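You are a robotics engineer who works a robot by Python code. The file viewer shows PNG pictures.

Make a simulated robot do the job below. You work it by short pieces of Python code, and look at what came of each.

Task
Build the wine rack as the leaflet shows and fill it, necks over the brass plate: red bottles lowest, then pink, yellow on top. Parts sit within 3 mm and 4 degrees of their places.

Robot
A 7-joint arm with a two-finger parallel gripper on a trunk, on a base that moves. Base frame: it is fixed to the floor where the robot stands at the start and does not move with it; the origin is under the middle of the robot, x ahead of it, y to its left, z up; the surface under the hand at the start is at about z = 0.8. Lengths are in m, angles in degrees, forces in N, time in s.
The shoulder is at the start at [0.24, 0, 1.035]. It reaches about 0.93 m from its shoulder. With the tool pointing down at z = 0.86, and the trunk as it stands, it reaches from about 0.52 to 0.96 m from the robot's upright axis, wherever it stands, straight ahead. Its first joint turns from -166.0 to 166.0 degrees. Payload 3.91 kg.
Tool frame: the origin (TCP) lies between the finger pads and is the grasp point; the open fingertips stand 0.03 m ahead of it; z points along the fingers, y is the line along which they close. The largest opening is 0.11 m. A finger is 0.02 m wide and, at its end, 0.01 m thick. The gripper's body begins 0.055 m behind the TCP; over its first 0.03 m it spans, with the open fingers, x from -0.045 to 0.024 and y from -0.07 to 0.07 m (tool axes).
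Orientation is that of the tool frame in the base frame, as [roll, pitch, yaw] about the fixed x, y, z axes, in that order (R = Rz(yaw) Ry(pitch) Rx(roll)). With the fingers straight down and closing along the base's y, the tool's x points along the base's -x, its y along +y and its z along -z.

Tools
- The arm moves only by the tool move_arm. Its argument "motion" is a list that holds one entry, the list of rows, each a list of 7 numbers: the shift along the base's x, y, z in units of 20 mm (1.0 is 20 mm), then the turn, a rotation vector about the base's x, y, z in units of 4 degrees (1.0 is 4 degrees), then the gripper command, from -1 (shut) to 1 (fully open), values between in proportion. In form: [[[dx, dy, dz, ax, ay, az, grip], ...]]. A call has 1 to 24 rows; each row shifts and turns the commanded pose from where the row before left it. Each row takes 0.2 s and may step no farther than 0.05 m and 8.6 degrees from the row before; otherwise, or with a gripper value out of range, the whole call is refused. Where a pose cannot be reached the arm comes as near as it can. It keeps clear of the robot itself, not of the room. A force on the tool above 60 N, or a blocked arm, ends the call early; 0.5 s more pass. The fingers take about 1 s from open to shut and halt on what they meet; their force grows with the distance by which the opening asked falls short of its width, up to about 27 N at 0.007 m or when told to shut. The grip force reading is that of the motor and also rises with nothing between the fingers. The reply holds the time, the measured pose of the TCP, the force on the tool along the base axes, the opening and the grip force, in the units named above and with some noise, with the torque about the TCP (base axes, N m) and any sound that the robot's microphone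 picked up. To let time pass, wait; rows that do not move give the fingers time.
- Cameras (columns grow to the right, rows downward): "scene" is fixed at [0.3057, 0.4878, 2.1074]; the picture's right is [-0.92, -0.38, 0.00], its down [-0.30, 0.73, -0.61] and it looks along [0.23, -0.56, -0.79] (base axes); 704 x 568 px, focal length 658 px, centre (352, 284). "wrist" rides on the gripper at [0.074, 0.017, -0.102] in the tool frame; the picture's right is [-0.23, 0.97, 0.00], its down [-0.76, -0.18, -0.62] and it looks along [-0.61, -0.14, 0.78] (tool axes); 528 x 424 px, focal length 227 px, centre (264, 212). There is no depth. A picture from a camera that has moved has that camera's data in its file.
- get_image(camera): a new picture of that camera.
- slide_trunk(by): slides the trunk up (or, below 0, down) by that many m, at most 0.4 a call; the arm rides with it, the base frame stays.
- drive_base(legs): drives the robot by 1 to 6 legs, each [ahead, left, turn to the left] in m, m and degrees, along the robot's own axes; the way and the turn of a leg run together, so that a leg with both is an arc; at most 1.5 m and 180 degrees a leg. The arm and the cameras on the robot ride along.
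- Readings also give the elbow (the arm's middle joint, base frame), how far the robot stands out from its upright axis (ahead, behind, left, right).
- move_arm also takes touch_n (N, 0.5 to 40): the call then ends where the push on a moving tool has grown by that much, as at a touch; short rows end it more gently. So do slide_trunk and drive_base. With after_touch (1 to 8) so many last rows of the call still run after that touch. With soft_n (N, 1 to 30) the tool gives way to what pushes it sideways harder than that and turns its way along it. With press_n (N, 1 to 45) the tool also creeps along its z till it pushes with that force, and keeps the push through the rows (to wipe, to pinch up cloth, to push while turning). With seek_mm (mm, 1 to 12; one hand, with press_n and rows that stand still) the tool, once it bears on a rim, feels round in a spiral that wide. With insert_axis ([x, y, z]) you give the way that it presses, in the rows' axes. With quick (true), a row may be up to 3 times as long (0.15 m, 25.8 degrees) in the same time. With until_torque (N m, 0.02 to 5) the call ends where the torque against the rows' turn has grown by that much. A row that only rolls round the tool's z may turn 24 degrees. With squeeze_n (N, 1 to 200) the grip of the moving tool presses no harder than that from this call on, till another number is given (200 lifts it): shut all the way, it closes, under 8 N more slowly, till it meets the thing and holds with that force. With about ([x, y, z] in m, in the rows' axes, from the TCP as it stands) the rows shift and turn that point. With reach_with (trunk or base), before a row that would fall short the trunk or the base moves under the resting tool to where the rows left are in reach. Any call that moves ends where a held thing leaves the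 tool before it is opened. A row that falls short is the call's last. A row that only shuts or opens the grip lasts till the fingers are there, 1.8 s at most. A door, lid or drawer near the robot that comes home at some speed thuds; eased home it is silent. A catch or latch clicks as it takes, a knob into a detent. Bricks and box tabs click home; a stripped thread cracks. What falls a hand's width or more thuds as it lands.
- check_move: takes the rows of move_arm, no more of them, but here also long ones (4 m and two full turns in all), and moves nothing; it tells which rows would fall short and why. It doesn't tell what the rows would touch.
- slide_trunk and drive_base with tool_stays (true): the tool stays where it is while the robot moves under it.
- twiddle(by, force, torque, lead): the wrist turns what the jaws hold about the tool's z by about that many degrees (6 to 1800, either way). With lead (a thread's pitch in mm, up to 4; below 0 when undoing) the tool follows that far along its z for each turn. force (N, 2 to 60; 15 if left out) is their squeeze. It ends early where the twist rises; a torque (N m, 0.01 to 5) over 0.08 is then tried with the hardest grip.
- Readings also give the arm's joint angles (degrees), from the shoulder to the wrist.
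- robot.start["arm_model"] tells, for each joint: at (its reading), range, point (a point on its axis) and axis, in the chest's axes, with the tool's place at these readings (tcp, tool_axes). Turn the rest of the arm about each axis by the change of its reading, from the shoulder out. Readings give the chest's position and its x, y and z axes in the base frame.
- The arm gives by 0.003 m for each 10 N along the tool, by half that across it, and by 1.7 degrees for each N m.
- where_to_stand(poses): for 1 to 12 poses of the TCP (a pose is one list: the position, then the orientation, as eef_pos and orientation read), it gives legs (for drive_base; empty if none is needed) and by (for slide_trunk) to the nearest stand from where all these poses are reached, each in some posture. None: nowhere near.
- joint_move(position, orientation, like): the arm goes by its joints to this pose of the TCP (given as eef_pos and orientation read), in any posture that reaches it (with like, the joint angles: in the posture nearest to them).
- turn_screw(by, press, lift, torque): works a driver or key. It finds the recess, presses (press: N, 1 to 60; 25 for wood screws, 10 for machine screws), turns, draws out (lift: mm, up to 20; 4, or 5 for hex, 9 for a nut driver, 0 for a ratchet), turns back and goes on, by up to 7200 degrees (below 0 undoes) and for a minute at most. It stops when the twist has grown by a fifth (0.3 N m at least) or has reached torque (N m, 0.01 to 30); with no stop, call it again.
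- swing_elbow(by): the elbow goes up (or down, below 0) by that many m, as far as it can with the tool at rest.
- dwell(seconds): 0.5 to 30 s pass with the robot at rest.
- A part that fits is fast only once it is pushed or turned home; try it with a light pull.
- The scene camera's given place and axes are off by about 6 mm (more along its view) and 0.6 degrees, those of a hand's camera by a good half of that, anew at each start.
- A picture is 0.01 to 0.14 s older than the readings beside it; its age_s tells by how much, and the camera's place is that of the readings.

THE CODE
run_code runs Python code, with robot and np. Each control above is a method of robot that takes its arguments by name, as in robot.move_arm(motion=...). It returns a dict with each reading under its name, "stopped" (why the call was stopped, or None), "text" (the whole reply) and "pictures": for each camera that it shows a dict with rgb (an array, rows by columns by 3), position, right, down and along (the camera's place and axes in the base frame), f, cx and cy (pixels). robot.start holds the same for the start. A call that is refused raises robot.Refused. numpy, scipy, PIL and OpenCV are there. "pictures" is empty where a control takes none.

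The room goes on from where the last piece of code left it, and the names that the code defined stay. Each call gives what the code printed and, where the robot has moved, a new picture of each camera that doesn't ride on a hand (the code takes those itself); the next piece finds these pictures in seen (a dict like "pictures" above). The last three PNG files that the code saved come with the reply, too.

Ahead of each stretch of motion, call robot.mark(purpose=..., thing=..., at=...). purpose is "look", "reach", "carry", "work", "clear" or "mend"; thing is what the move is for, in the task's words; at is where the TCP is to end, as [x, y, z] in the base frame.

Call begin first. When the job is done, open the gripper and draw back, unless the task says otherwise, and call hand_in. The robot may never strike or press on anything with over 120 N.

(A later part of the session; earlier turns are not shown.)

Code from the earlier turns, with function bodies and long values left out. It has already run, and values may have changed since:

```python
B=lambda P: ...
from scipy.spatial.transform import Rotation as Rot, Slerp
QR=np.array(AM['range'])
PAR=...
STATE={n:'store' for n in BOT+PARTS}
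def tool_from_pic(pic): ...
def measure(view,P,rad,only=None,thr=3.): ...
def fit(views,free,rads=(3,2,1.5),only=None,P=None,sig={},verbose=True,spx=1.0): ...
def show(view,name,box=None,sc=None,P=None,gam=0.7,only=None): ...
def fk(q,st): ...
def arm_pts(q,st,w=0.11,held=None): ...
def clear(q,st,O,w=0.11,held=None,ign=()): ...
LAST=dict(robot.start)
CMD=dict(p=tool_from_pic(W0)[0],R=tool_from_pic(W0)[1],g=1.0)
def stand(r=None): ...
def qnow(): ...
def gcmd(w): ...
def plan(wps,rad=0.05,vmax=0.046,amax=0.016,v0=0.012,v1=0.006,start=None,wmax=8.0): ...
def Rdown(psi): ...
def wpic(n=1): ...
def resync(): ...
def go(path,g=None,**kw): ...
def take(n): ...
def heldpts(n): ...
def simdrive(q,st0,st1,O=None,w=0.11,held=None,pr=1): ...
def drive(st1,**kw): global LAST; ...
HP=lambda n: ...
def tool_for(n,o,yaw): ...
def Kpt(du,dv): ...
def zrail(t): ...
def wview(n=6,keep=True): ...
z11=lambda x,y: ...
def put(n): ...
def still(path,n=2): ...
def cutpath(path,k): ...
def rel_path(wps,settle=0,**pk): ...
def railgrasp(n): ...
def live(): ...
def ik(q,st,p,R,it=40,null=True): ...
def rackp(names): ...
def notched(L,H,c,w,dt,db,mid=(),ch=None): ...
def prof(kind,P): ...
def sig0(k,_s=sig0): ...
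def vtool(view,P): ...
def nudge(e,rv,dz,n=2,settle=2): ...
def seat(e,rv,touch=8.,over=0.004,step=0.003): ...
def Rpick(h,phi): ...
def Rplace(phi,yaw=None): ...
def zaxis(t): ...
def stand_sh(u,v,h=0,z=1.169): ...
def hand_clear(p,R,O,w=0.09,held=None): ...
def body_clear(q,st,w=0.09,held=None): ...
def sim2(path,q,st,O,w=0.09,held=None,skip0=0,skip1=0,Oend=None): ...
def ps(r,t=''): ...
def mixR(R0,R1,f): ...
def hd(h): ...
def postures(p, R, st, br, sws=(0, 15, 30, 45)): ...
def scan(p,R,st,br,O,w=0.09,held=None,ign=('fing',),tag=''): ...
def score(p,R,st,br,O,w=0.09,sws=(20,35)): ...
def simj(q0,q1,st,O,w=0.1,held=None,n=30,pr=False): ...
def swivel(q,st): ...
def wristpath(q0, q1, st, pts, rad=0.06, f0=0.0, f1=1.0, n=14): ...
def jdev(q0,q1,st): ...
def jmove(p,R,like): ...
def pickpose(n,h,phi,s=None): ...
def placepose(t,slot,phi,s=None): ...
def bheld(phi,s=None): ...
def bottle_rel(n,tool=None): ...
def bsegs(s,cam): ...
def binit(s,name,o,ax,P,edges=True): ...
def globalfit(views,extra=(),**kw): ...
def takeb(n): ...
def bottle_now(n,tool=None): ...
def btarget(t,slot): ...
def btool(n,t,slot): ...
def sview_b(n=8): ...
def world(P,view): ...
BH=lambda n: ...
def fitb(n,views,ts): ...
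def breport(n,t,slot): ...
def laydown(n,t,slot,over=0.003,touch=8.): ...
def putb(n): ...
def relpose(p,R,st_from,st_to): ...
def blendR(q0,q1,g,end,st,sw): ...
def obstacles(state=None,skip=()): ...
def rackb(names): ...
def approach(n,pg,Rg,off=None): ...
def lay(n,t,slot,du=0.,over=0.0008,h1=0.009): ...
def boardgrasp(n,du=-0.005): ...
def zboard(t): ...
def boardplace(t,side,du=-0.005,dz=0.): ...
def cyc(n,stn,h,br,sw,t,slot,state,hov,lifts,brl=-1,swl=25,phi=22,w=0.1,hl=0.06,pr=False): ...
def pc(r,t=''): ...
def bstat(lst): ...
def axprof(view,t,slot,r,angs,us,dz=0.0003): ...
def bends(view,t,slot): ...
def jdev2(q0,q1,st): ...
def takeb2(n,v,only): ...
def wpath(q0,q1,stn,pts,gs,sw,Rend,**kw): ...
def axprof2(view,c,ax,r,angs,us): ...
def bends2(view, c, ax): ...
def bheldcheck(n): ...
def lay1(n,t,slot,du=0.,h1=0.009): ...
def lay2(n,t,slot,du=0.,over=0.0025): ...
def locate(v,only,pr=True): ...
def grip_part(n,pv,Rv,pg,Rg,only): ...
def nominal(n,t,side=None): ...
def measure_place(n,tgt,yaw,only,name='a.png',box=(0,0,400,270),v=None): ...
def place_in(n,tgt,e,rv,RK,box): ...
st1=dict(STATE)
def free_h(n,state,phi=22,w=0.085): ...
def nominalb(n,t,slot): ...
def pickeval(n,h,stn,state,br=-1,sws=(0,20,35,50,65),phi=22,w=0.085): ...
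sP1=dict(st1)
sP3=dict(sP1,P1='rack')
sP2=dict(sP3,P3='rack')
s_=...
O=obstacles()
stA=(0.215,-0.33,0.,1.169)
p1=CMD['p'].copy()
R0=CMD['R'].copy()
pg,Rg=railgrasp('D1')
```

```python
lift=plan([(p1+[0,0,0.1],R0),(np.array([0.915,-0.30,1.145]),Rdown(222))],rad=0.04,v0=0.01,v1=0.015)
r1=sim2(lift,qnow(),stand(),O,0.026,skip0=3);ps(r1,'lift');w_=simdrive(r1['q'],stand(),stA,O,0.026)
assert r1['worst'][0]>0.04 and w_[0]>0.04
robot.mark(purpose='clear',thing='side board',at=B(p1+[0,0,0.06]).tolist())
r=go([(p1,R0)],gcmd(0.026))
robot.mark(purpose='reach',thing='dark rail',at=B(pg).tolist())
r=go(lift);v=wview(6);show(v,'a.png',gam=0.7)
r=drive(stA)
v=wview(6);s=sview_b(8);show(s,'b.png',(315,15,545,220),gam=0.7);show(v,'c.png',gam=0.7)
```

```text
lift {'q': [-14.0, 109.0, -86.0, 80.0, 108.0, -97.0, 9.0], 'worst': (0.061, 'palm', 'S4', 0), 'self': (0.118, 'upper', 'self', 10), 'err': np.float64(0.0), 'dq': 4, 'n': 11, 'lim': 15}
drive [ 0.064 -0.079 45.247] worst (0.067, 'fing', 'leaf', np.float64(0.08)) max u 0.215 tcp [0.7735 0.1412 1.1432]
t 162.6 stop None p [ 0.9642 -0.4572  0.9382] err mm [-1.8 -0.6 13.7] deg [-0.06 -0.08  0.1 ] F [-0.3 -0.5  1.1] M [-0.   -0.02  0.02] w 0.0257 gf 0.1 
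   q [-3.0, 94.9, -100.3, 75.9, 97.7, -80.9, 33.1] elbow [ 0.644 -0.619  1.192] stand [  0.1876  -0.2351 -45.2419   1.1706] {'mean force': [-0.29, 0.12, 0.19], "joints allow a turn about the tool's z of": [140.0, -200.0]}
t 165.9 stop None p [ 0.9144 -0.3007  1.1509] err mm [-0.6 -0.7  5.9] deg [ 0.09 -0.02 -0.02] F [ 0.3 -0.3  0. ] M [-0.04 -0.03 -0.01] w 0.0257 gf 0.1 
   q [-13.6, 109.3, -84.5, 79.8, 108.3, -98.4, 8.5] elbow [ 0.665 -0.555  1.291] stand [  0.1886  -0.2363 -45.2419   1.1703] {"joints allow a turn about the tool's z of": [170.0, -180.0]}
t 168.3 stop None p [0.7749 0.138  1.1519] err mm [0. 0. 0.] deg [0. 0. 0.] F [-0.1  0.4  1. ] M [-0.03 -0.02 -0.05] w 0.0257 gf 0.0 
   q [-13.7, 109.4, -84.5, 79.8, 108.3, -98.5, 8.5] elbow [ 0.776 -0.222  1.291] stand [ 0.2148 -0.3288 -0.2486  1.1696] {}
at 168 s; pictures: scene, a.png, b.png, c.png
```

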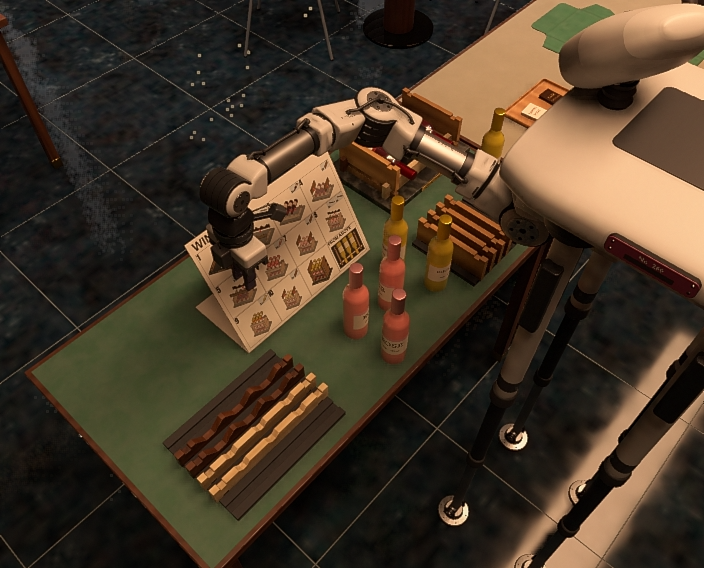

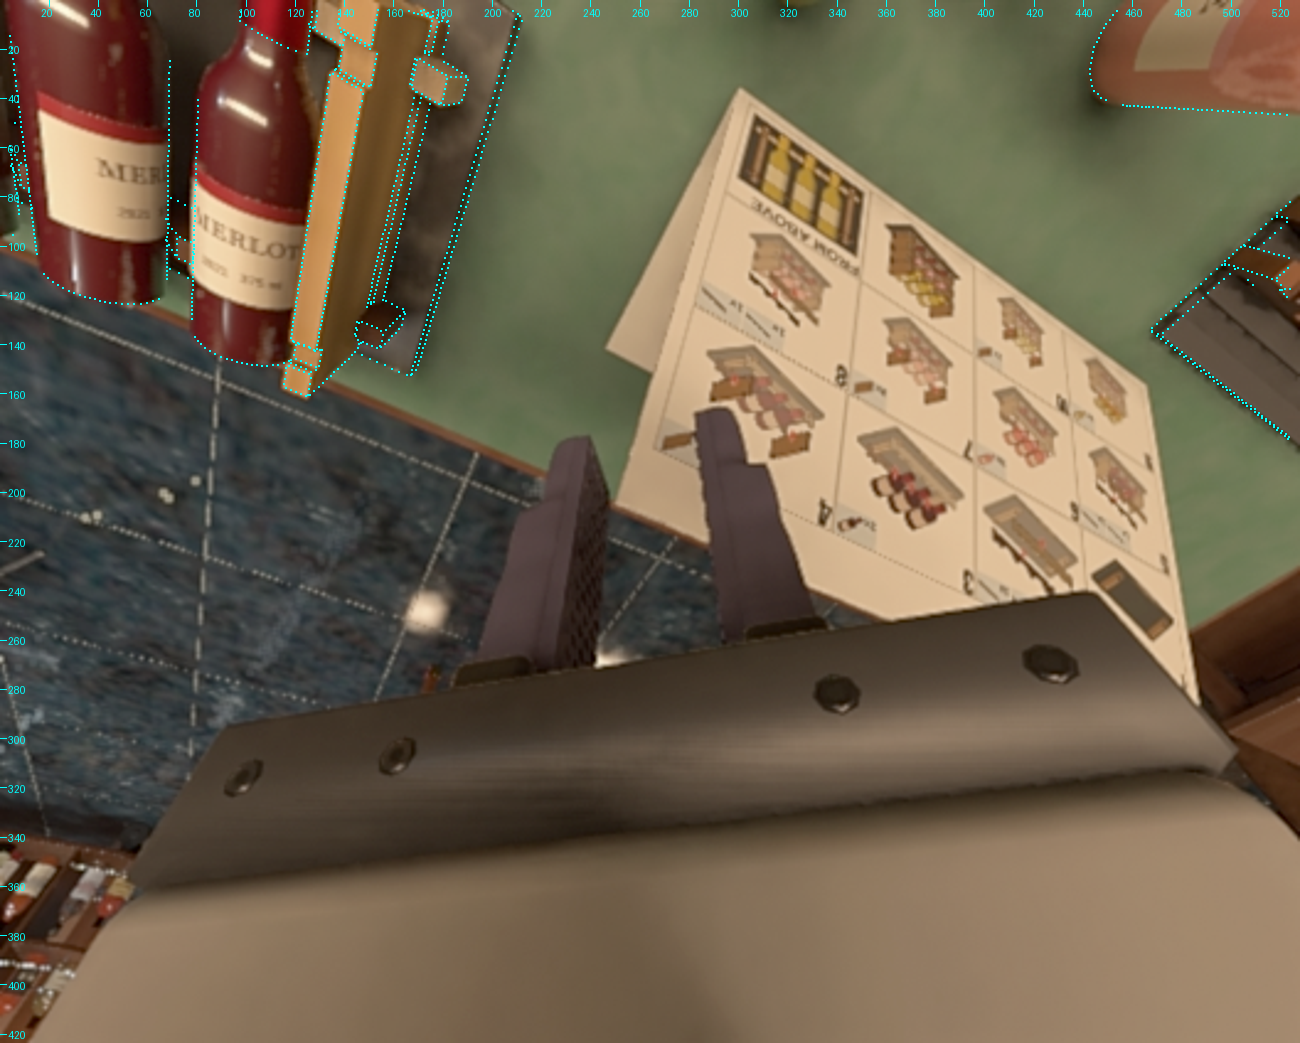

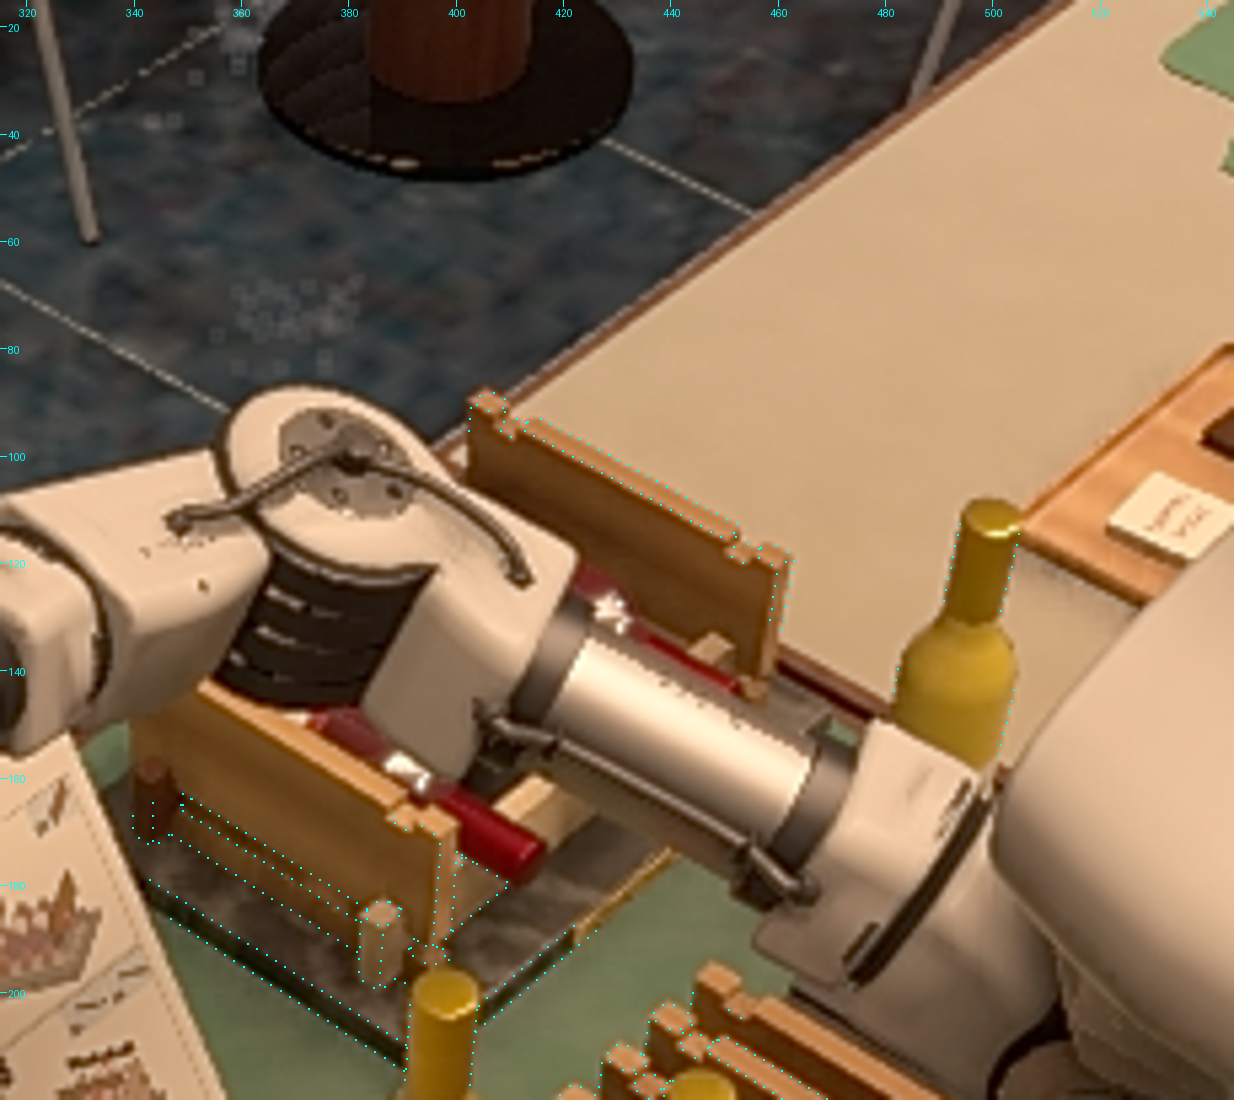

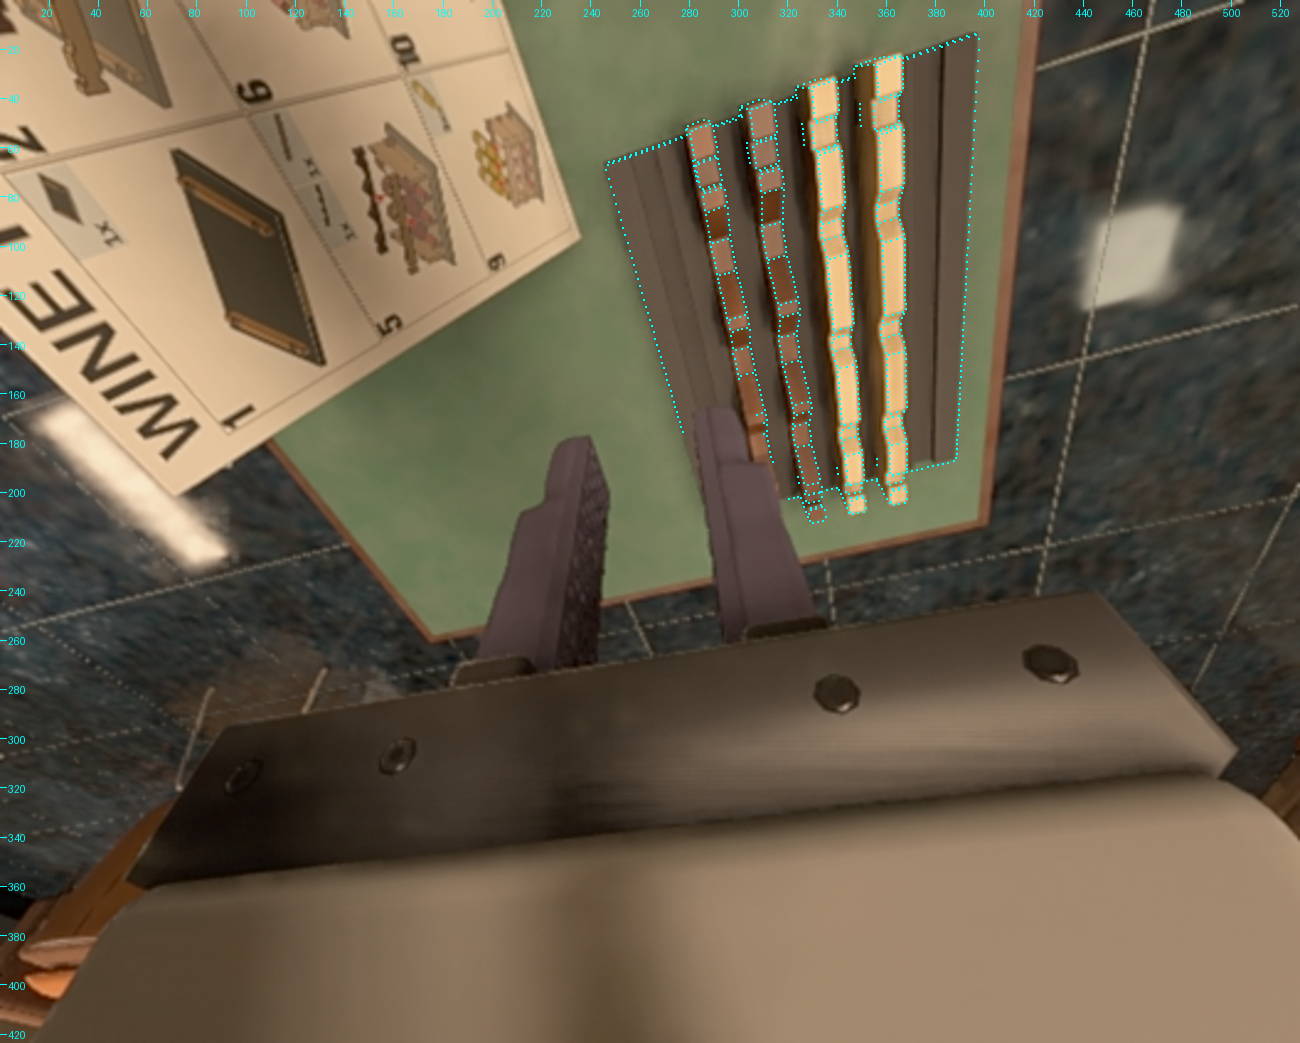

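```python
n='D1';pg,Rg=railgrasp(n);pg[2]=0.8525;O=obstacles()
path=still(plan([(pg+[0,0,0.13],Rg),(pg+[0,0,0.042],Rg)],rad=0.06,v1=0.004),1)
r1=sim2(path,qnow(),stand(),O,0.026,skip1=3);ps(r1);assert r1['worst'][0]>0.03
r=go(path)
RL=['D1','D2','L1','L2']
v=wview(8);pv,Rv=locate(v,RL);print('seen off grasp',((pv-pg)*1e3).round(1),np.degrees(Rot.from_matrix(Rv@Rg.T).as_rotvec()).round(2))
v=grip_part(n,pv,Rv,pg,Rg,['D2','L1','L2']);show(v,'a.png',gam=0.7)
```

```text
{'q': [-26.0, 90.0, -101.0, 76.0, 93.0, -79.0, 12.0], 'worst': (0.04, 'fing', 'D1', 7), 'self': (0.119, 'upper', 'self', 0), 'err': np.float64(0.0), 'dq': 3, 'n': 11, 'lim': 15}
t 170.7 stop None p [0.7259 0.2139 0.8969] err mm [-3.2  2.3  2.4] deg [-0.11  0.12  0.08] F [-0.1 -1.  -0.5] M [0.02 0.03 0.01] w 0.0257 gf 0.1 
   q [-26.1, 90.0, -100.3, 75.6, 92.8, -80.1, 11.5] elbow [ 0.763 -0.141  1.164] stand [ 0.2131 -0.3287 -0.2251  1.1696] {"joints allow a turn about the tool's z of": [160.0, -180.0]}
view off [-0.17, -0.36, -0.24, 0.03, 0.01, 0.05]
seen off grasp [-3.5  2.  44.2] [-0.08  0.12  0.13]
t 172.0 stop None p [0.7311 0.2117 0.8535] err mm [-1.6  2.1  3.2] deg [-0.31  0.28  0.19] F [ 0.2 -0.3  0.1] M [ 0.    0.02 -0.02] w 0.0257 gf 0.1 
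   q [-26.5, 86.6, -102.9, 73.6, 90.5, -76.7, 10.4] elbow [ 0.76  -0.139  1.141] stand [ 0.2154 -0.3283 -0.2251  1.17  ] {"joints allow a turn about the tool's z of": [160.0, -180.0]}
off grasp [1.9 0.1 1. ]
t 172.7 stop None p [0.7311 0.2121 0.8524] err mm [-1.5  2.6  2.2] deg [ 0.22 -0.09  0.2 ] F [-0.7 -0.1 -0.7] M [-0.04  0.01 -0.06] w 0.0138 gf 27.0 
   q [-26.3, 86.7, -103.0, 74.2, 90.1, -76.4, 10.9] elbow [ 0.761 -0.143  1.141] stand [ 0.2154 -0.3283 -0.2251  1.17  ] {'mean force': [-0.18, 0.15, 0.12], "joints allow a turn about the tool's z of": [160.0, -180.0]}
in hand [-0.0402  0.0021  0.0467]
   hand [-0.0404, -0.0, 0.0465, -0.0203] view [-0.5, -1.2, 0.7]
at 173 s; pictures: scene, a.png
```

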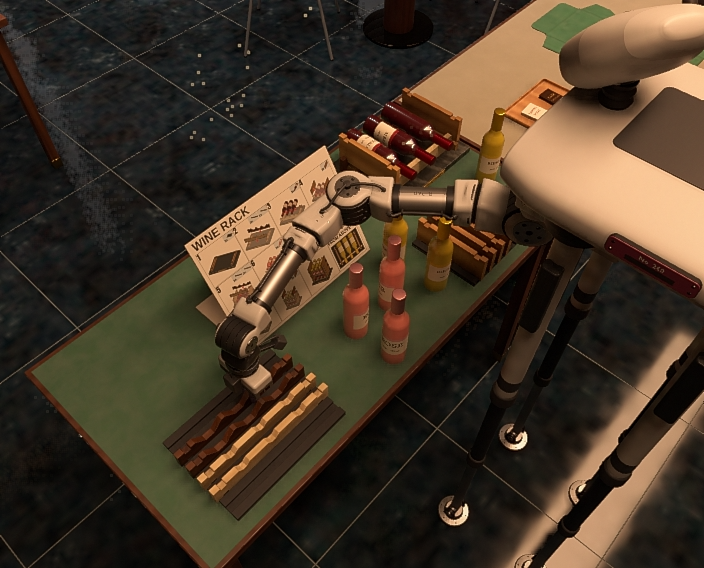

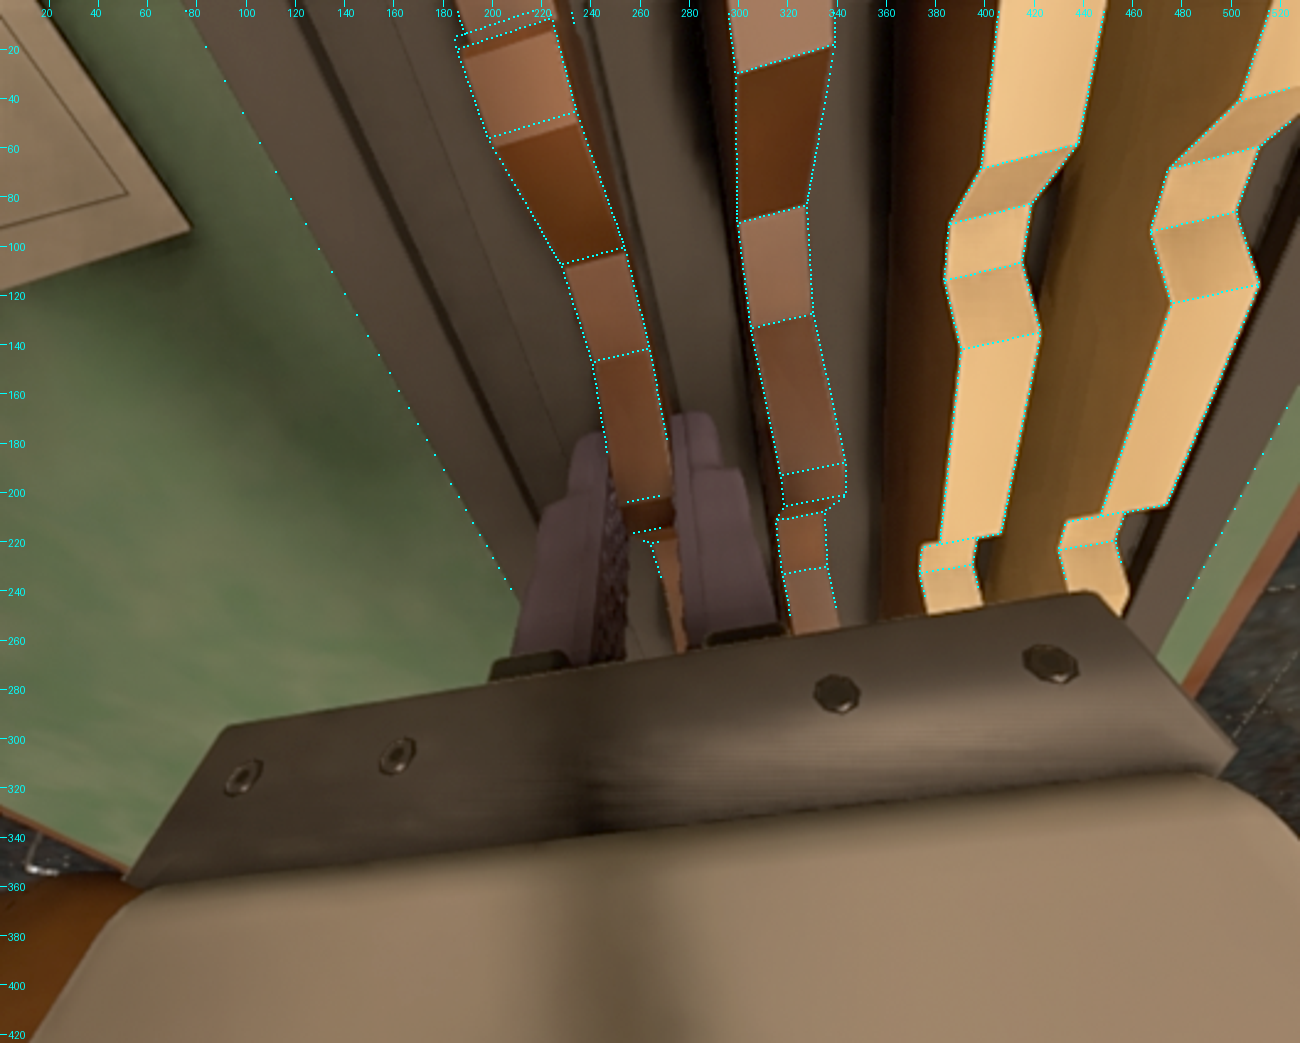

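```python
def refit(n,v):
    h='h'+n;fit([v],[h+'_x',h+'_y',h+'_z',h+'_rz'],only=[n],rads=(4,3,2,1.2),sig={h+'_rz':0.1,h+'_z':0.001,h+'_x':0.002,h+'_y':0.0004},verbose=False);print('   hand',[round(PAR[h+k],4) for k in('_x','_y','_z','_rz')])
refit(n,v)
def railpath(n,t):
    tgt=Kpt(0.0775 if n[0]=='D' else -0.0775,0)+[0,0,zrail(t)];pt_,Rt=tool_for(n,tgt,PAR['K_a']);O=obstacles();held=heldpts(n)
    p,R=tool_from_pic(wpic());dp=(CMD['p']-p)*[0.5,0.5,1];dR=CMD['R']@R.T;p0=CMD['p'].copy()
    zc=max(1.135,pt_[2]+0.10)
    W=[(p0+[0,0,0.07],CMD['R']),(np.array([0.76,0.17,1.13]),CMD['R']),(np.array([0.86,-0.30,zc]),dR@Rt),(pt_+dp+[0,0,0.11],dR@Rt),(pt_+dp+[0,0,0.025],dR@Rt)]
    path=plan(W,rad=[0.04,0.10,0.15,0.05],v0=0.006,v1=0.003,vmax=0.0495,amax=0.02)
    r1=sim2(path,qnow(),stand(),O,0.014,held,skip0=4,skip1=3);ps(r1);hc=[hand_clear(a-dp,b,O,0.014,held) for a,b in path];print([c[0] for c in hc])
    return tgt,pt_,path,r1
tgt,pt_,path,r1=railpath(n,1);print(np.array([a for a,b in path]).round(3))
```

```text
hand [-0.0416, 0.0, 0.0472, -0.0264]
 {'q': [53.0, 91.0, -88.0, 54.0, 89.0, -92.0, -90.0], 'worst': (-0.005, 'held', 'leaf', 20), 'self': (0.09, 'upper', 'self', 18), 'err': np.float64(0.0), 'dq': 12, 'n': 28, 'lim': 14}
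[0.016, 0.025, 0.056, 0.101, 0.126, 0.126, 0.111, 0.097, 0.092, 0.101, 0.11, 0.098, 0.082, 0.085, 0.095, 0.104, 0.087, 0.068, 0.046, 0.021, -0.003, 0.03, 0.075, 0.096, 0.066, 0.036, 0.016, 0.007]
[[ 0.733  0.21   0.864]
 [ 0.733  0.209  0.896]
 [ 0.736  0.205  0.942]
 [ 0.742  0.197  0.989]
 [ 0.748  0.188  1.036]
 [ 0.755  0.172  1.08 ]
 [ 0.765  0.14   1.113]
 [ 0.776  0.096  1.129]
 [ 0.786  0.05   1.131]
 [ 0.796  0.003  1.132]
 [ 0.805 -0.044  1.132]
 [ 0.815 -0.09   1.133]
 [ 0.825 -0.137  1.133]
 [ 0.836 -0.184  1.133]
 [ 0.848 -0.23   1.132]
 [ 0.863 -0.275  1.13 ]
 [ 0.881 -0.319  1.126]
 [ 0.9   -0.363  1.121]
 [ 0.922 -0.405  1.114]
 [ 0.945 -0.446  1.106]
 [ 0.969 -0.486  1.098]
 [ 0.993 -0.527  1.09 ]
 [ 1.017 -0.567  1.082]
 [ 1.041 -0.608  1.072]
 [ 1.055 -0.632  1.042]
 [ 1.056 -0.635  1.012]
 [ 1.056 -0.635  0.992]
 [ 1.056 -0.635  0.984]]
at 173 s; pictures: none, as the robot has not moved
```

```python
def railpath(n,t):
    tgt=Kpt(0.0775 if n[0]=='D' else -0.0775,0)+[0,0,zrail(t)];pt_,Rt=tool_for(n,tgt,PAR['K_a']);O=obstacles();held=heldpts(n)
    p,R=tool_from_pic(wpic());dp=(CMD['p']-p)*[0.5,0.5,1];dR=CMD['R']@R.T;p0=CMD['p'].copy()
    zc=pt_[2]+0.085
    W=[(p0+[0,0,0.09],CMD['R']),(np.array([0.835,0.10,1.04]),CMD['R']),(np.array([0.86,-0.53 if n[0]=='D' else -0.45,zc]),dR@Rt),(pt_+dp+[0,0,0.075],dR@Rt),(pt_+dp+[0,0,0.025],dR@Rt)]
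    path=plan(W,rad=[0.045,0.10,0.10,0.045],v0=0.012,v1=0.003,vmax=0.0497,amax=0.022)
    r1=sim2(path,qnow(),stand(),O,0.014,held,skip0=3,skip1=3);ps(r1);hc=[hand_clear(a-dp,b,O,0.014,held) for a,b in path];print([(c[0],c[2]) for c in hc])
    return tgt,pt_,path,r1
tgt,pt_,path,r1=railpath(n,1);print(np.array([a for a,b in path]).round(3)[[0,1,2,3,-4,-3,-2,-1]])
```

```text
{'q': [53.0, 92.0, -90.0, 54.0, 91.0, -91.0, -90.0], 'worst': (0.051, 'held', 'leaf', 18), 'self': (0.075, 'upper', 'self', 17), 'err': np.float64(0.0), 'dq': 14, 'n': 26, 'lim': 20}
[(0.017, 'D2'), (0.027, 'D2'), (0.066, 'D2'), (0.105, 'D2'), (0.095, 'leaf'), (0.087, 'leaf'), (0.081, 'leaf'), (0.078, 'leaf'), (0.077, 'leaf'), (0.075, 'leaf'), (0.072, 'Y2'), (0.068, 'Y2'), (0.07, 'Y2'), (0.067, 'Y2'), (0.068, 'Y2'), (0.069, 'leaf'), (0.068, 'leaf'), (0.063, 'leaf'), (0.052, 'leaf'), (0.057, 'leaf'), (0.064, 'S4'), (0.062, 'S4'), (0.058, 'S4'), (0.037, 'S4'), (0.017, 'S4'), (0.007, 'S4')]
[[ 0.733  0.21   0.867]
 [ 0.733  0.209  0.904]
 [ 0.745  0.197  0.948]
 [ 0.77   0.169  0.977]
 [ 1.03  -0.62   1.034]
 [ 1.052 -0.632  1.013]
 [ 1.056 -0.635  0.993]
 [ 1.056 -0.635  0.984]]
at 173 s; pictures: none, as the robot has not moved
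```

```python
def railpath(n,t,hov=0.05):
    tgt=Kpt(0.0775 if n[0]=='D' else -0.0775,0)+[0,0,zrail(t)];pt_,Rt=tool_for(n,tgt,PAR['K_a']);O=obstacles();held=heldpts(n)
    p,R=tool_from_pic(wpic());dp=(CMD['p']-p)*[0.5,0.5,1];dR=CMD['R']@R.T;p0=CMD['p'].copy()
    zc=pt_[2]+0.085
    W=[(p0+[0,0,0.08],CMD['R']),(np.array([0.835,0.08,1.04 if n[0]=='D' else 1.07]),CMD['R']),(np.array([0.86,-0.52 if n[0]=='D' else -0.45,zc]),dR@Rt),(pt_+dp+[0,0,hov],dR@Rt)]
    for v1 in(0.006,0.012,0.02,0.03):
        path=plan(W,rad=[0.05,0.12,0.12],v0=0.016,v1=v1,vmax=0.0497,amax=0.025)
        if len(path)<=24: break
    r1=sim2(path,qnow(),stand(),O,0.014,held,skip0=3,skip1=1);ps(r1,v1);hc=[hand_clear(a-dp,b,O,0.014,held) for a,b in path];print([(c[0],c[2]) for c in hc])
    return tgt,pt_,path,r1
tgt,pt_,path,r1=railpath(n,1);print(np.array([a for a,b in path]).round(3)[[0,1,2,3,-4,-3,-2,-1]])
assert len(path)<=24 and r1['worst'][0]>0.03
robot.mark(purpose='carry',thing='dark rail',at=B(pt_).tolist())
r=go(path)
RK=['sill','plate','D0','L0','S5','S4']
v,e,rv=measure_place(n,tgt,PAR['K_a'],RK,box=(0,0,528,300))
```

```text
0.006 {'q': [53.0, 94.0, -89.0, 53.0, 92.0, -93.0, -90.0], 'worst': (0.032, 'held', 'S4', 22), 'self': (0.077, 'upper', 'self', 16), 'err': np.float64(0.0), 'dq': 12, 'n': 24, 'lim': 21}
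[(0.017, 'D2'), (0.035, 'D2'), (0.075, 'D2'), (0.099, 'leaf'), (0.091, 'leaf'), (0.085, 'leaf'), (0.08, 'leaf'), (0.078, 'leaf'), (0.076, 'leaf'), (0.074, 'leaf'), (0.067, 'Y2'), (0.069, 'Y2'), (0.066, 'Y2'), (0.067, 'Y2'), (0.07, 'leaf'), (0.068, 'leaf'), (0.06, 'leaf'), (0.044, 'leaf'), (0.046, 'leaf'), (0.053, 'S4'), (0.045, 'S4'), (0.038, 'S4'), (0.034, 'S4'), (0.032, 'S4')]
[[ 0.733  0.21   0.871]
 [ 0.736  0.205  0.913]
 [ 0.754  0.183  0.952]
 [ 0.779  0.151  0.98 ]
 [ 0.991 -0.596  1.021]
 [ 1.025 -0.616  1.015]
 [ 1.047 -0.629  1.01 ]
 [ 1.056 -0.635  1.009]]
t 174.5 stop stopped in row 7: the held thing left the tool; the commanded pose is now the measured one p [0.8068 0.1042 1.0111] err mm [-249.6  738.9    2.5] deg [ 0.63 -0.53  0.39] F [-0.5  0.  -0.3] M [ 0.03  0.04 -0.02] w 0.0 gf 21.3 
   q [-5.8, 99.8, -92.8, 89.9, 99.5, -86.8, 5.2] elbow [ 0.803 -0.261  1.228] stand [ 0.214  -0.3283 -0.2178  1.1672] {"joints allow a turn about the tool's z of": [170.0, -170.0], 'stopped in row 7': 'the held thing left the tool; the commanded pose is now the measured one'}
D1 off mm [-248.4  737.8   50.8] deg [ 0.42 -0.44  0.23]
   hand [-0.0415, -0.0001, 0.047, -0.0662] seen off mm [-248.4  737.8   50.8] deg [ 0.42 -0.44  0.23]
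at 174 s; pictures: scene, a.png
```

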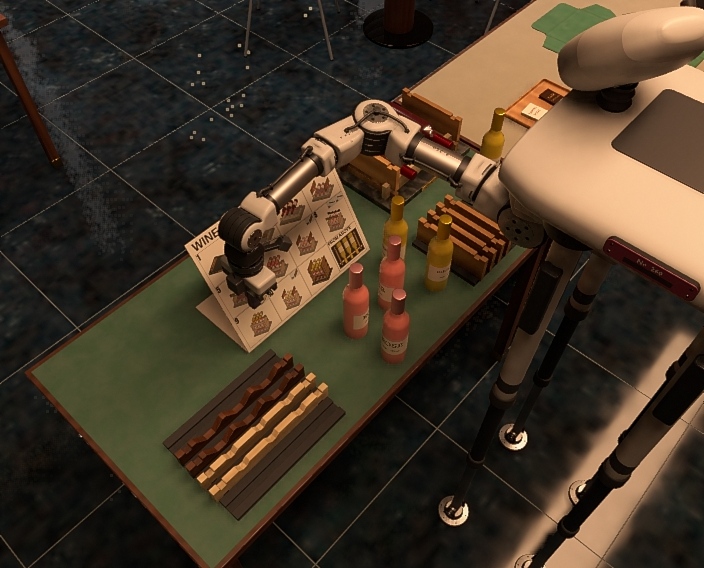

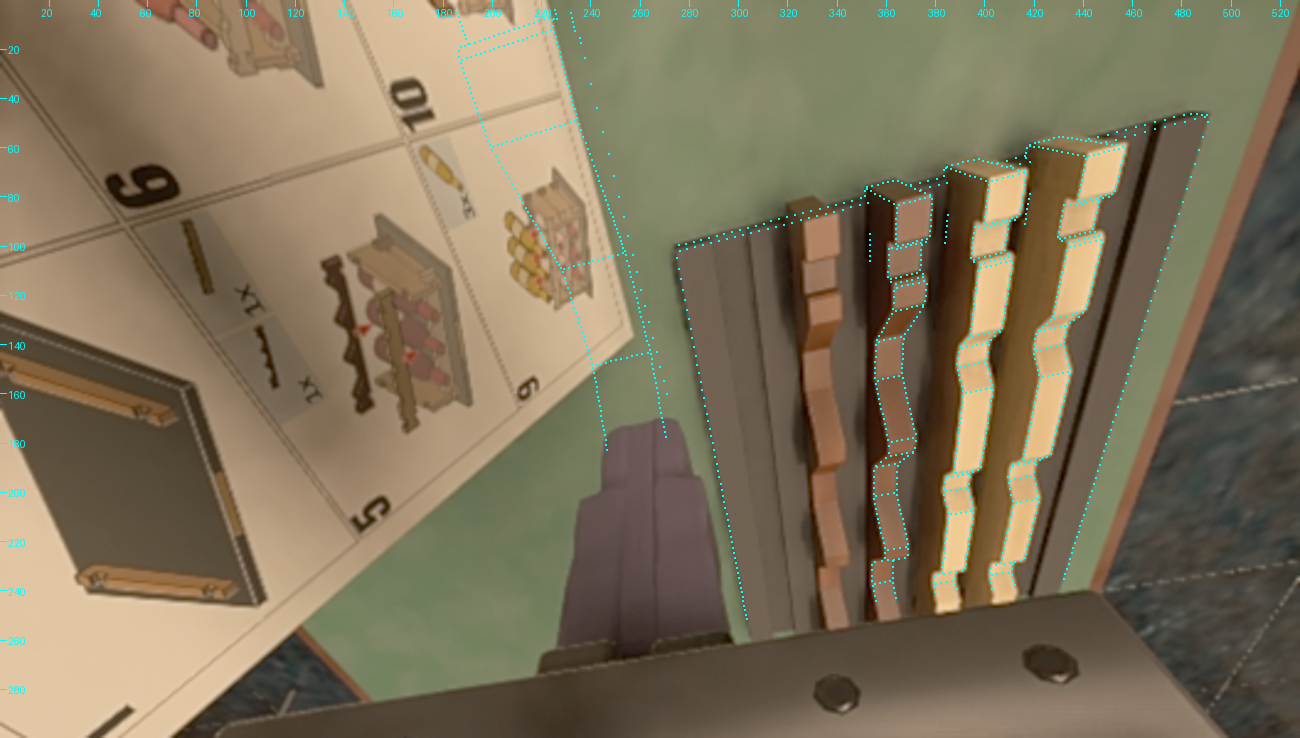

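```python
print(LAST['text']);resync();STATE['D1']='store'
old={k:PAR[k] for k in('D1_u','D1_v','D1_a')};print(old)
v=wview(10);s=sview_b(10)
pv,Rv=locate(v,['D2','L1','L2'])
best=None
for dv in(-0.009,-0.006,-0.003,0,0.003,0.006):
    Q=dict(PAR);Q['D1_v']+=dv;fit([v,s],['D1_u','D1_v','D1_a'],only=['D1'],P=Q,rads=(2,1.2,0.8),verbose=False);sc=measure(v,Q,1.0,['D1'])['w'].sum();print(dv,round(sc),[round(Q[k],4) for k in old])
    if best is None or sc>best[0]: best=(sc,Q)
PAR.update({k:best[1][k] for k in old})
show(v,'a.png',(260,30,500,270),gam=0.6);show(s,'b.png',(150,330,360,530),gam=0.6)
```

```text
time_s: 174.5
eef_pos: [0.7956, -0.1711, 1.0117]
orientation: [-179.7, 0.5, -109.7]
contact_force: [-0.5, 0.2, -0.3]
ft_torque: [0.04, 0.03, -0.02]
gripper_width: 0.0
grasp_force: 21.3
joint angles: [-5.8, 99.8, -92.8, 89.9, 99.5, -86.8, 5.2]
elbow: [0.67, -0.5138, 1.2277]
joints allow a turn about the tool's z of: [170.0, -170.0]
trunk travel left (down, up): [-0.682, 0.0]
robot x, y, heading: [0.0905, -0.3835, -19.7]
stands out: [0.666, 0.34, 0.479, 0.34]
chest position: [0.2239, -0.4281, 1.1672]
chest axes: [[0.9414, -0.3374, 0.0], [0.3374, 0.9414, -0.0002], [0.0001, 0.0002, 1.0]]
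stopped in row 7: the held thing left the tool; the commanded pose is now the measured one
{'D1_u': 0.729393963957855, 'D1_v': 0.2525831124535117, 'D1_a': -0.3001421616367168}
view off [-0.41, 1.3, -0.85, 0.01, -0.01, 0.02]
-0.009 153 [0.7298, 0.2505, -0.0193]
-0.006 148 [0.7298, 0.251, -0.0233]
-0.003 148 [0.7298, 0.251, -0.0232]
0 148 [0.7298, 0.251, -0.0233]
0.003 148 [0.7298, 0.251, -0.0248]
0.006 149 [0.7298, 0.2512, -0.0155]
at 174 s; pictures: a.png, b.png
```

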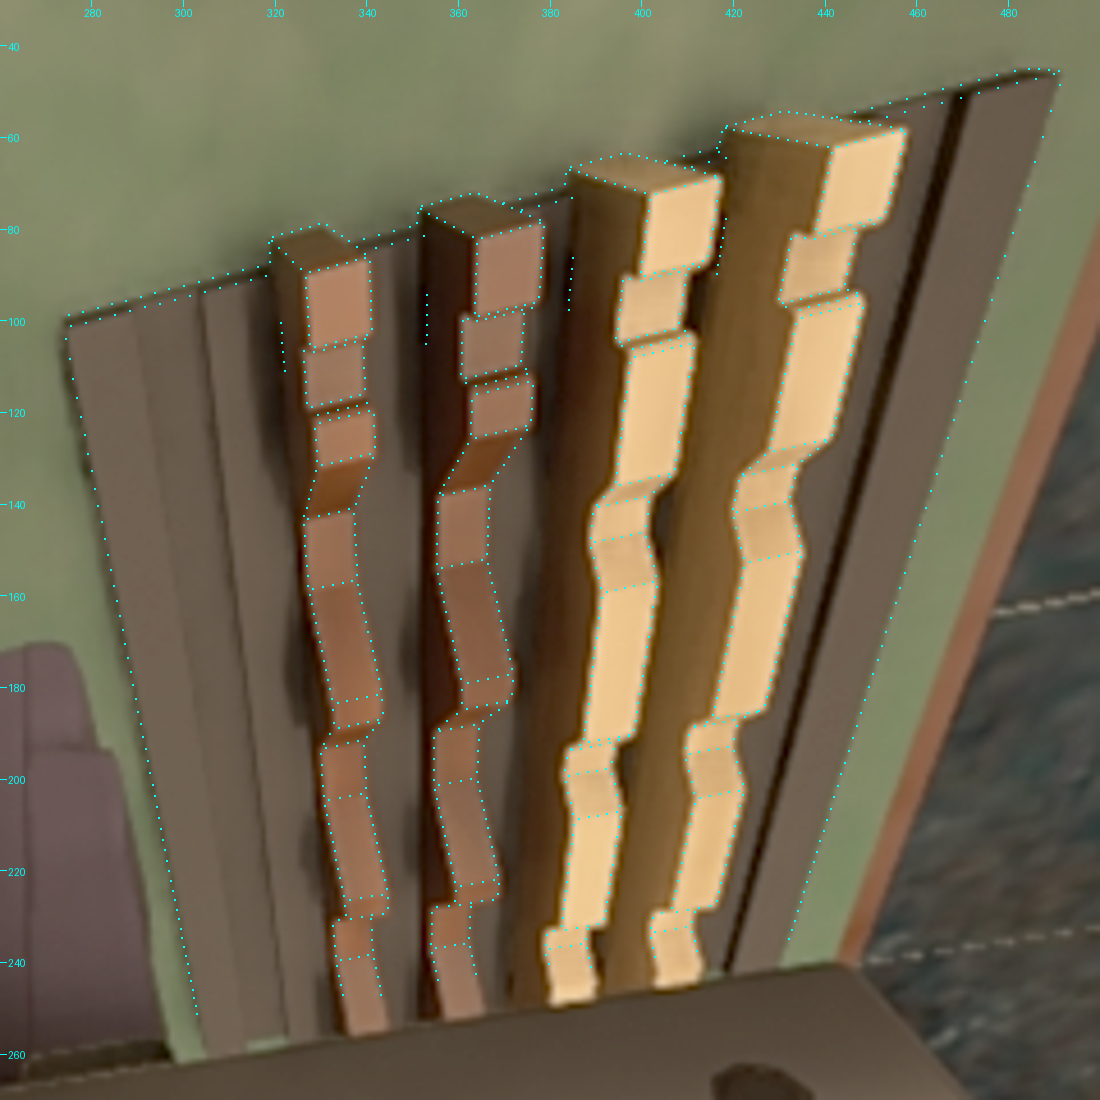

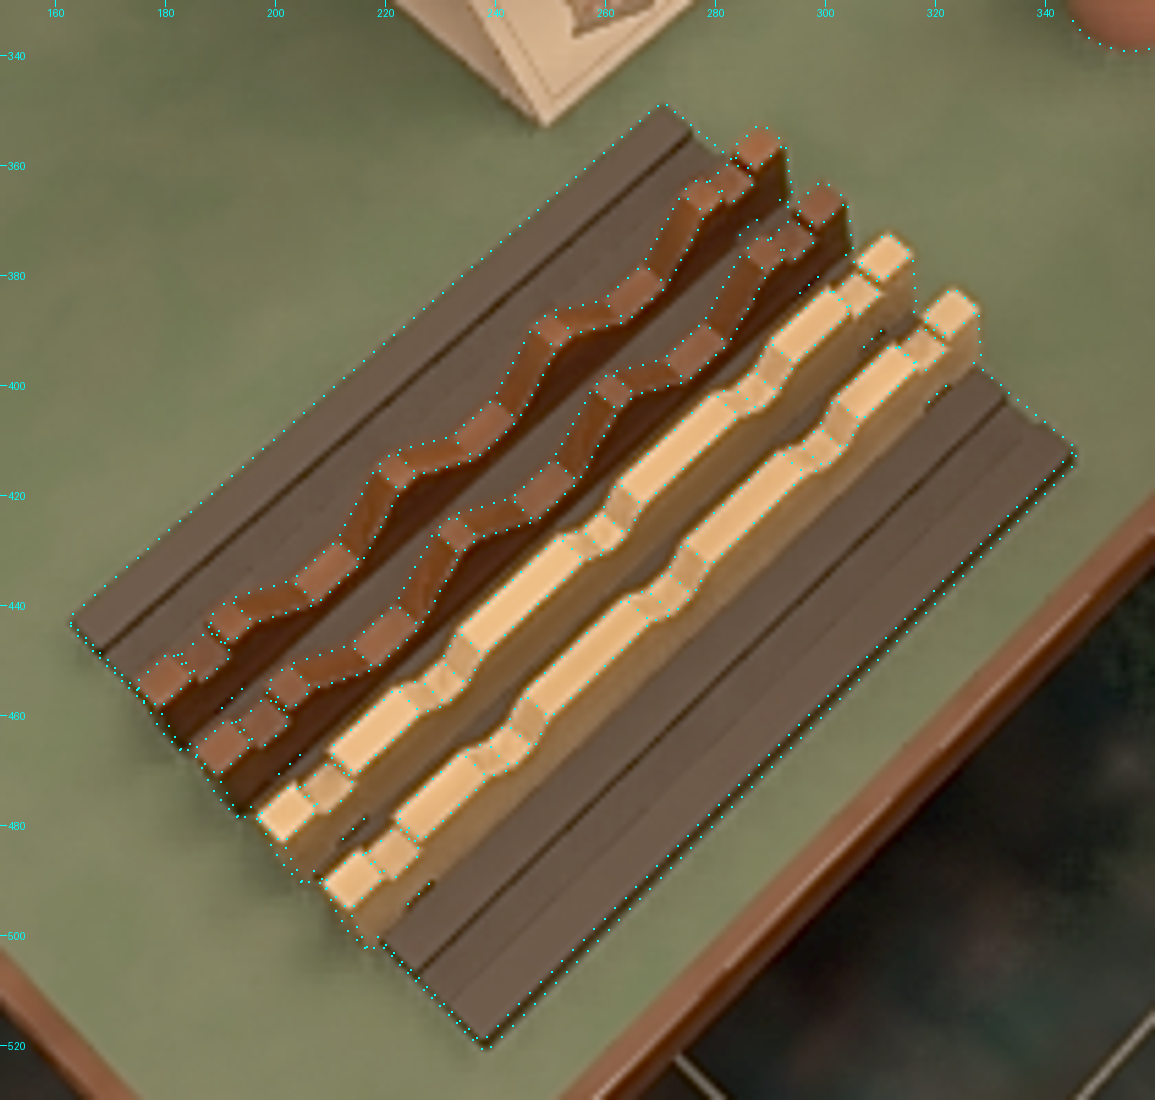

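```python
def railgrasp2(n,x=None,z=0.845):
    R=Rdown(-90+PAR[n+'_a']);x=(0.031 if n[0]=='D' else 0.03) if x is None else x
    return np.array([PAR[n+'_u'],PAR[n+'_v'],z])+R[:,0]*x,R
PAR['D1_v']=0.2515
pg,Rg=railgrasp2(n);O=obstacles()
robot.mark(purpose='mend',thing='dark rail',at=B(pg).tolist())
path=still(plan([(pg+[0,0,0.095],Rg),(pg+[0,0,0.04],Rg)],rad=0.05,v1=0.003),2)
r1=sim2(path,qnow(),stand(),O,0.022,skip1=4);ps(r1);assert r1['worst'][0]>0.025
r=go(path,gcmd(0.0225))
v=wview(8);pv,Rv=locate(v,RL);print('seen off grasp',((pv-pg)*1e3).round(1),np.degrees(Rot.from_matrix(Rv@Rg.T).as_rotvec()).round(2))
dp=CMD['p']-pv;dR=CMD['R']@Rv.T
path=plan([(pg+dp+[0,0,0.03],dR@Rg),(pg+dp+[0,0,0.001],dR@Rg)],rad=0.005,vmax=0.009,v0=0.008,v1=0.003)
r=go(still(path,1),touch_n=4)
v=wview(8);pv,Rv=locate(v,RL);print('seen off grasp',((pv-pg)*1e3).round(1),np.degrees(Rot.from_matrix(Rv@Rg.T).as_rotvec()).round(2));show(v,'a.png',(100,0,460,280),gam=0.6)
```

```text
{'q': [-27.0, 89.0, -101.0, 73.0, 93.0, -79.0, 10.0], 'worst': (0.031, 'fing', 'D1', 5), 'self': (0.133, 'upper', 'self', 3), 'err': np.float64(0.0), 'dq': 5, 'n': 10, 'lim': 25}
t 177.2 stop None p [0.7316 0.2216 0.8868] err mm [1.9 1.1 1.8] deg [ 0.08  0.12 -0.13] F [0.  0.  0.1] M [0.02 0.02 0.02] w 0.0231 gf 0.0 
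   q [-27.3, 88.2, -99.6, 72.8, 91.2, -80.1, 10.1] elbow [ 0.759 -0.137  1.151] stand [ 0.2137 -0.3292 -0.2251  1.1697] {'mean force': [-0.23, 0.27, -0.28], "joints allow a turn about the tool's z of": [160.0, -180.0]}
view off [-1.35, -0.38, 0.34, 0.03, -0.01, 0.07]
seen off grasp [ 0.5  0.8 42.1] [ 0.11  0.11 -0.07]
t 179.3 stop None p [0.7301 0.2214 0.8467] err mm [0.8 1.8 2.8] deg [ 0.15  0.29 -0.23] F [-0.2  0.2  0.3] M [-0.01  0.03  0.  ] w 0.0231 gf 0.0 
   q [-28.0, 85.2, -102.0, 71.2, 89.4, -77.0, 9.7] elbow [ 0.754 -0.134  1.132] stand [ 0.2138 -0.3292 -0.2251  1.1697] {"joints allow a turn about the tool's z of": [160.0, -180.0]}
view off [-0.79, -1.25, 0.0, 0.01, -0.03, 0.07]
seen off grasp [-0.5 -0.3  1.7] [ 0.06  0.15 -0.09]
at 179 s; pictures: scene, a.png
```

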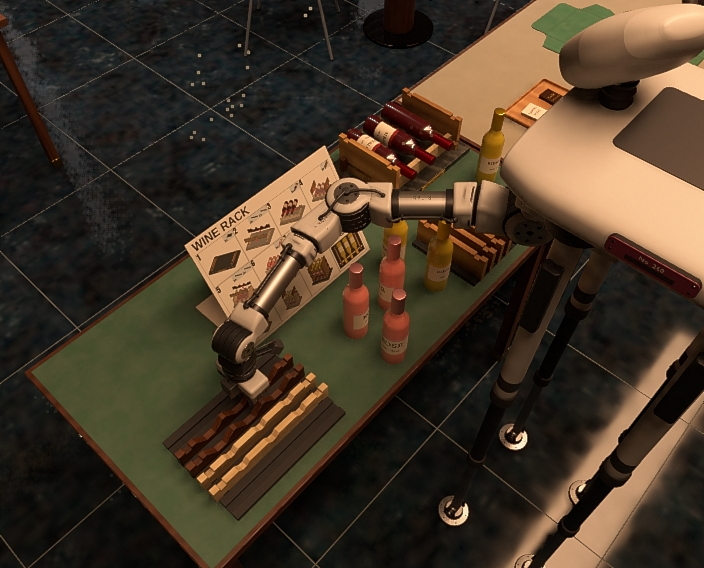

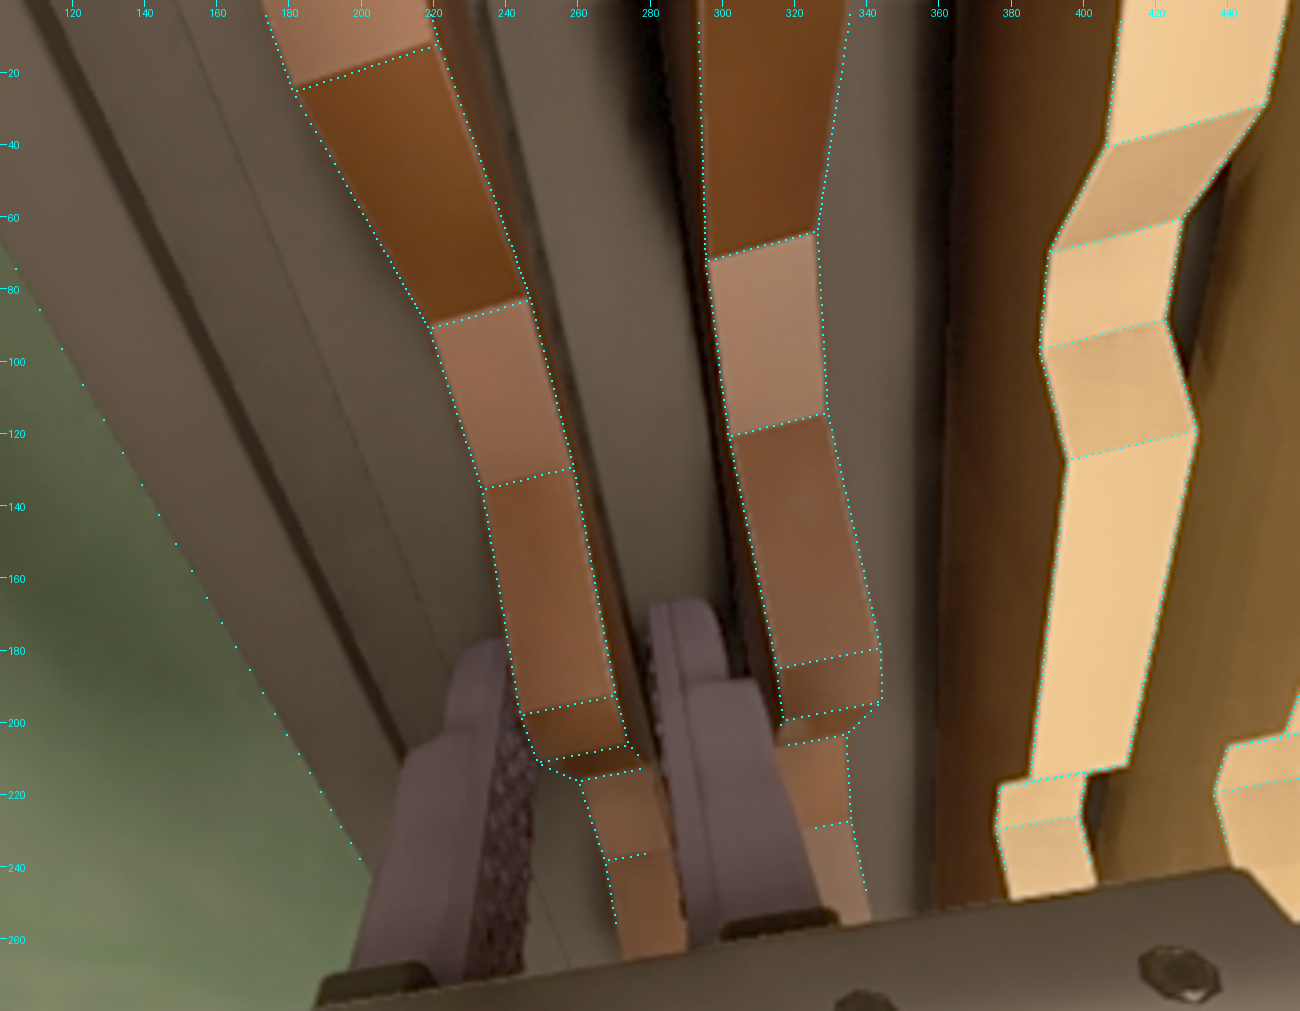

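```python
p1=CMD['p']+[0.0002,0,-0.0015];R1=CMD['R'].copy()
r=go([(p1,R1)]*2,[CMD['g'],-1]);take(n);v=wview(8);v['rs']=1.5;refit(n,v);h0=[PAR[k] for k in HP(n)]
robot.mark(purpose='carry',thing='dark rail',at=B(pt_).tolist())
r=go([(p1+[0,0,z],R1) for z in(0.003,0.008,0.014,0.022,0.032)])
v=wview(8);v['rs']=1.5;Q=dict(PAR);h='h'+n
fit([v],HP(n),only=[n],P=Q,rads=(4,3,2,1.2),sig={h+'_rz':0.1,h+'_rx':0.1,h+'_ry':2,h+'_z':0.001,h+'_x':0.001,h+'_y':0.0004});show(v,'a.png',(100,0,460,280),gam=0.6)
s=sview_b(8);show(s,'b.png',(150,300,380,530),gam=0.6)
```

```text
t 180.2 stop None p [0.729  0.2204 0.8436] err mm [-0.5  0.7  1.3] deg [ 0.15  0.24 -0.25] F [ 0.6 -0.3  0.5] M [0.04 0.   0.  ] w 0.0137 gf 27.1 
   q [-28.1, 85.1, -102.0, 71.1, 89.3, -76.9, 9.7] elbow [ 0.755 -0.13   1.132] stand [ 0.2137 -0.3292 -0.2251  1.1697] {"joints allow a turn about the tool's z of": [160.0, -180.0]}
in hand [-0.0311 -0.0008  0.0376]
   hand [-0.0309, -0.0, 0.0392, -0.0321]
t 181.6 stop None p [0.7307 0.2185 0.8774] err mm [ 1.2 -1.2  3.1] deg [ 0.06  0.14 -0.26] F [-0.2 -0.2 -0.7] M [-0.03  0.01  0.  ] w 0.0137 gf 27.2 
   q [-27.2, 88.1, -100.8, 73.0, 91.4, -79.0, 10.2] elbow [ 0.762 -0.137  1.147] stand [ 0.2137 -0.3285 -0.2305  1.1692] {"joints allow a turn about the tool's z of": [160.0, -180.0]}
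n [207] med|e| [0.17]
hD1_x=-0.0309±0.0002, hD1_y=-0.0000±0.0001, hD1_z=0.0394±0.0004, hD1_rx=0.0106±0.0940, hD1_ry=-0.0710±0.3761, hD1_rz=-0.0590±0.0762
at 182 s; pictures: scene, a.png, b.png
```

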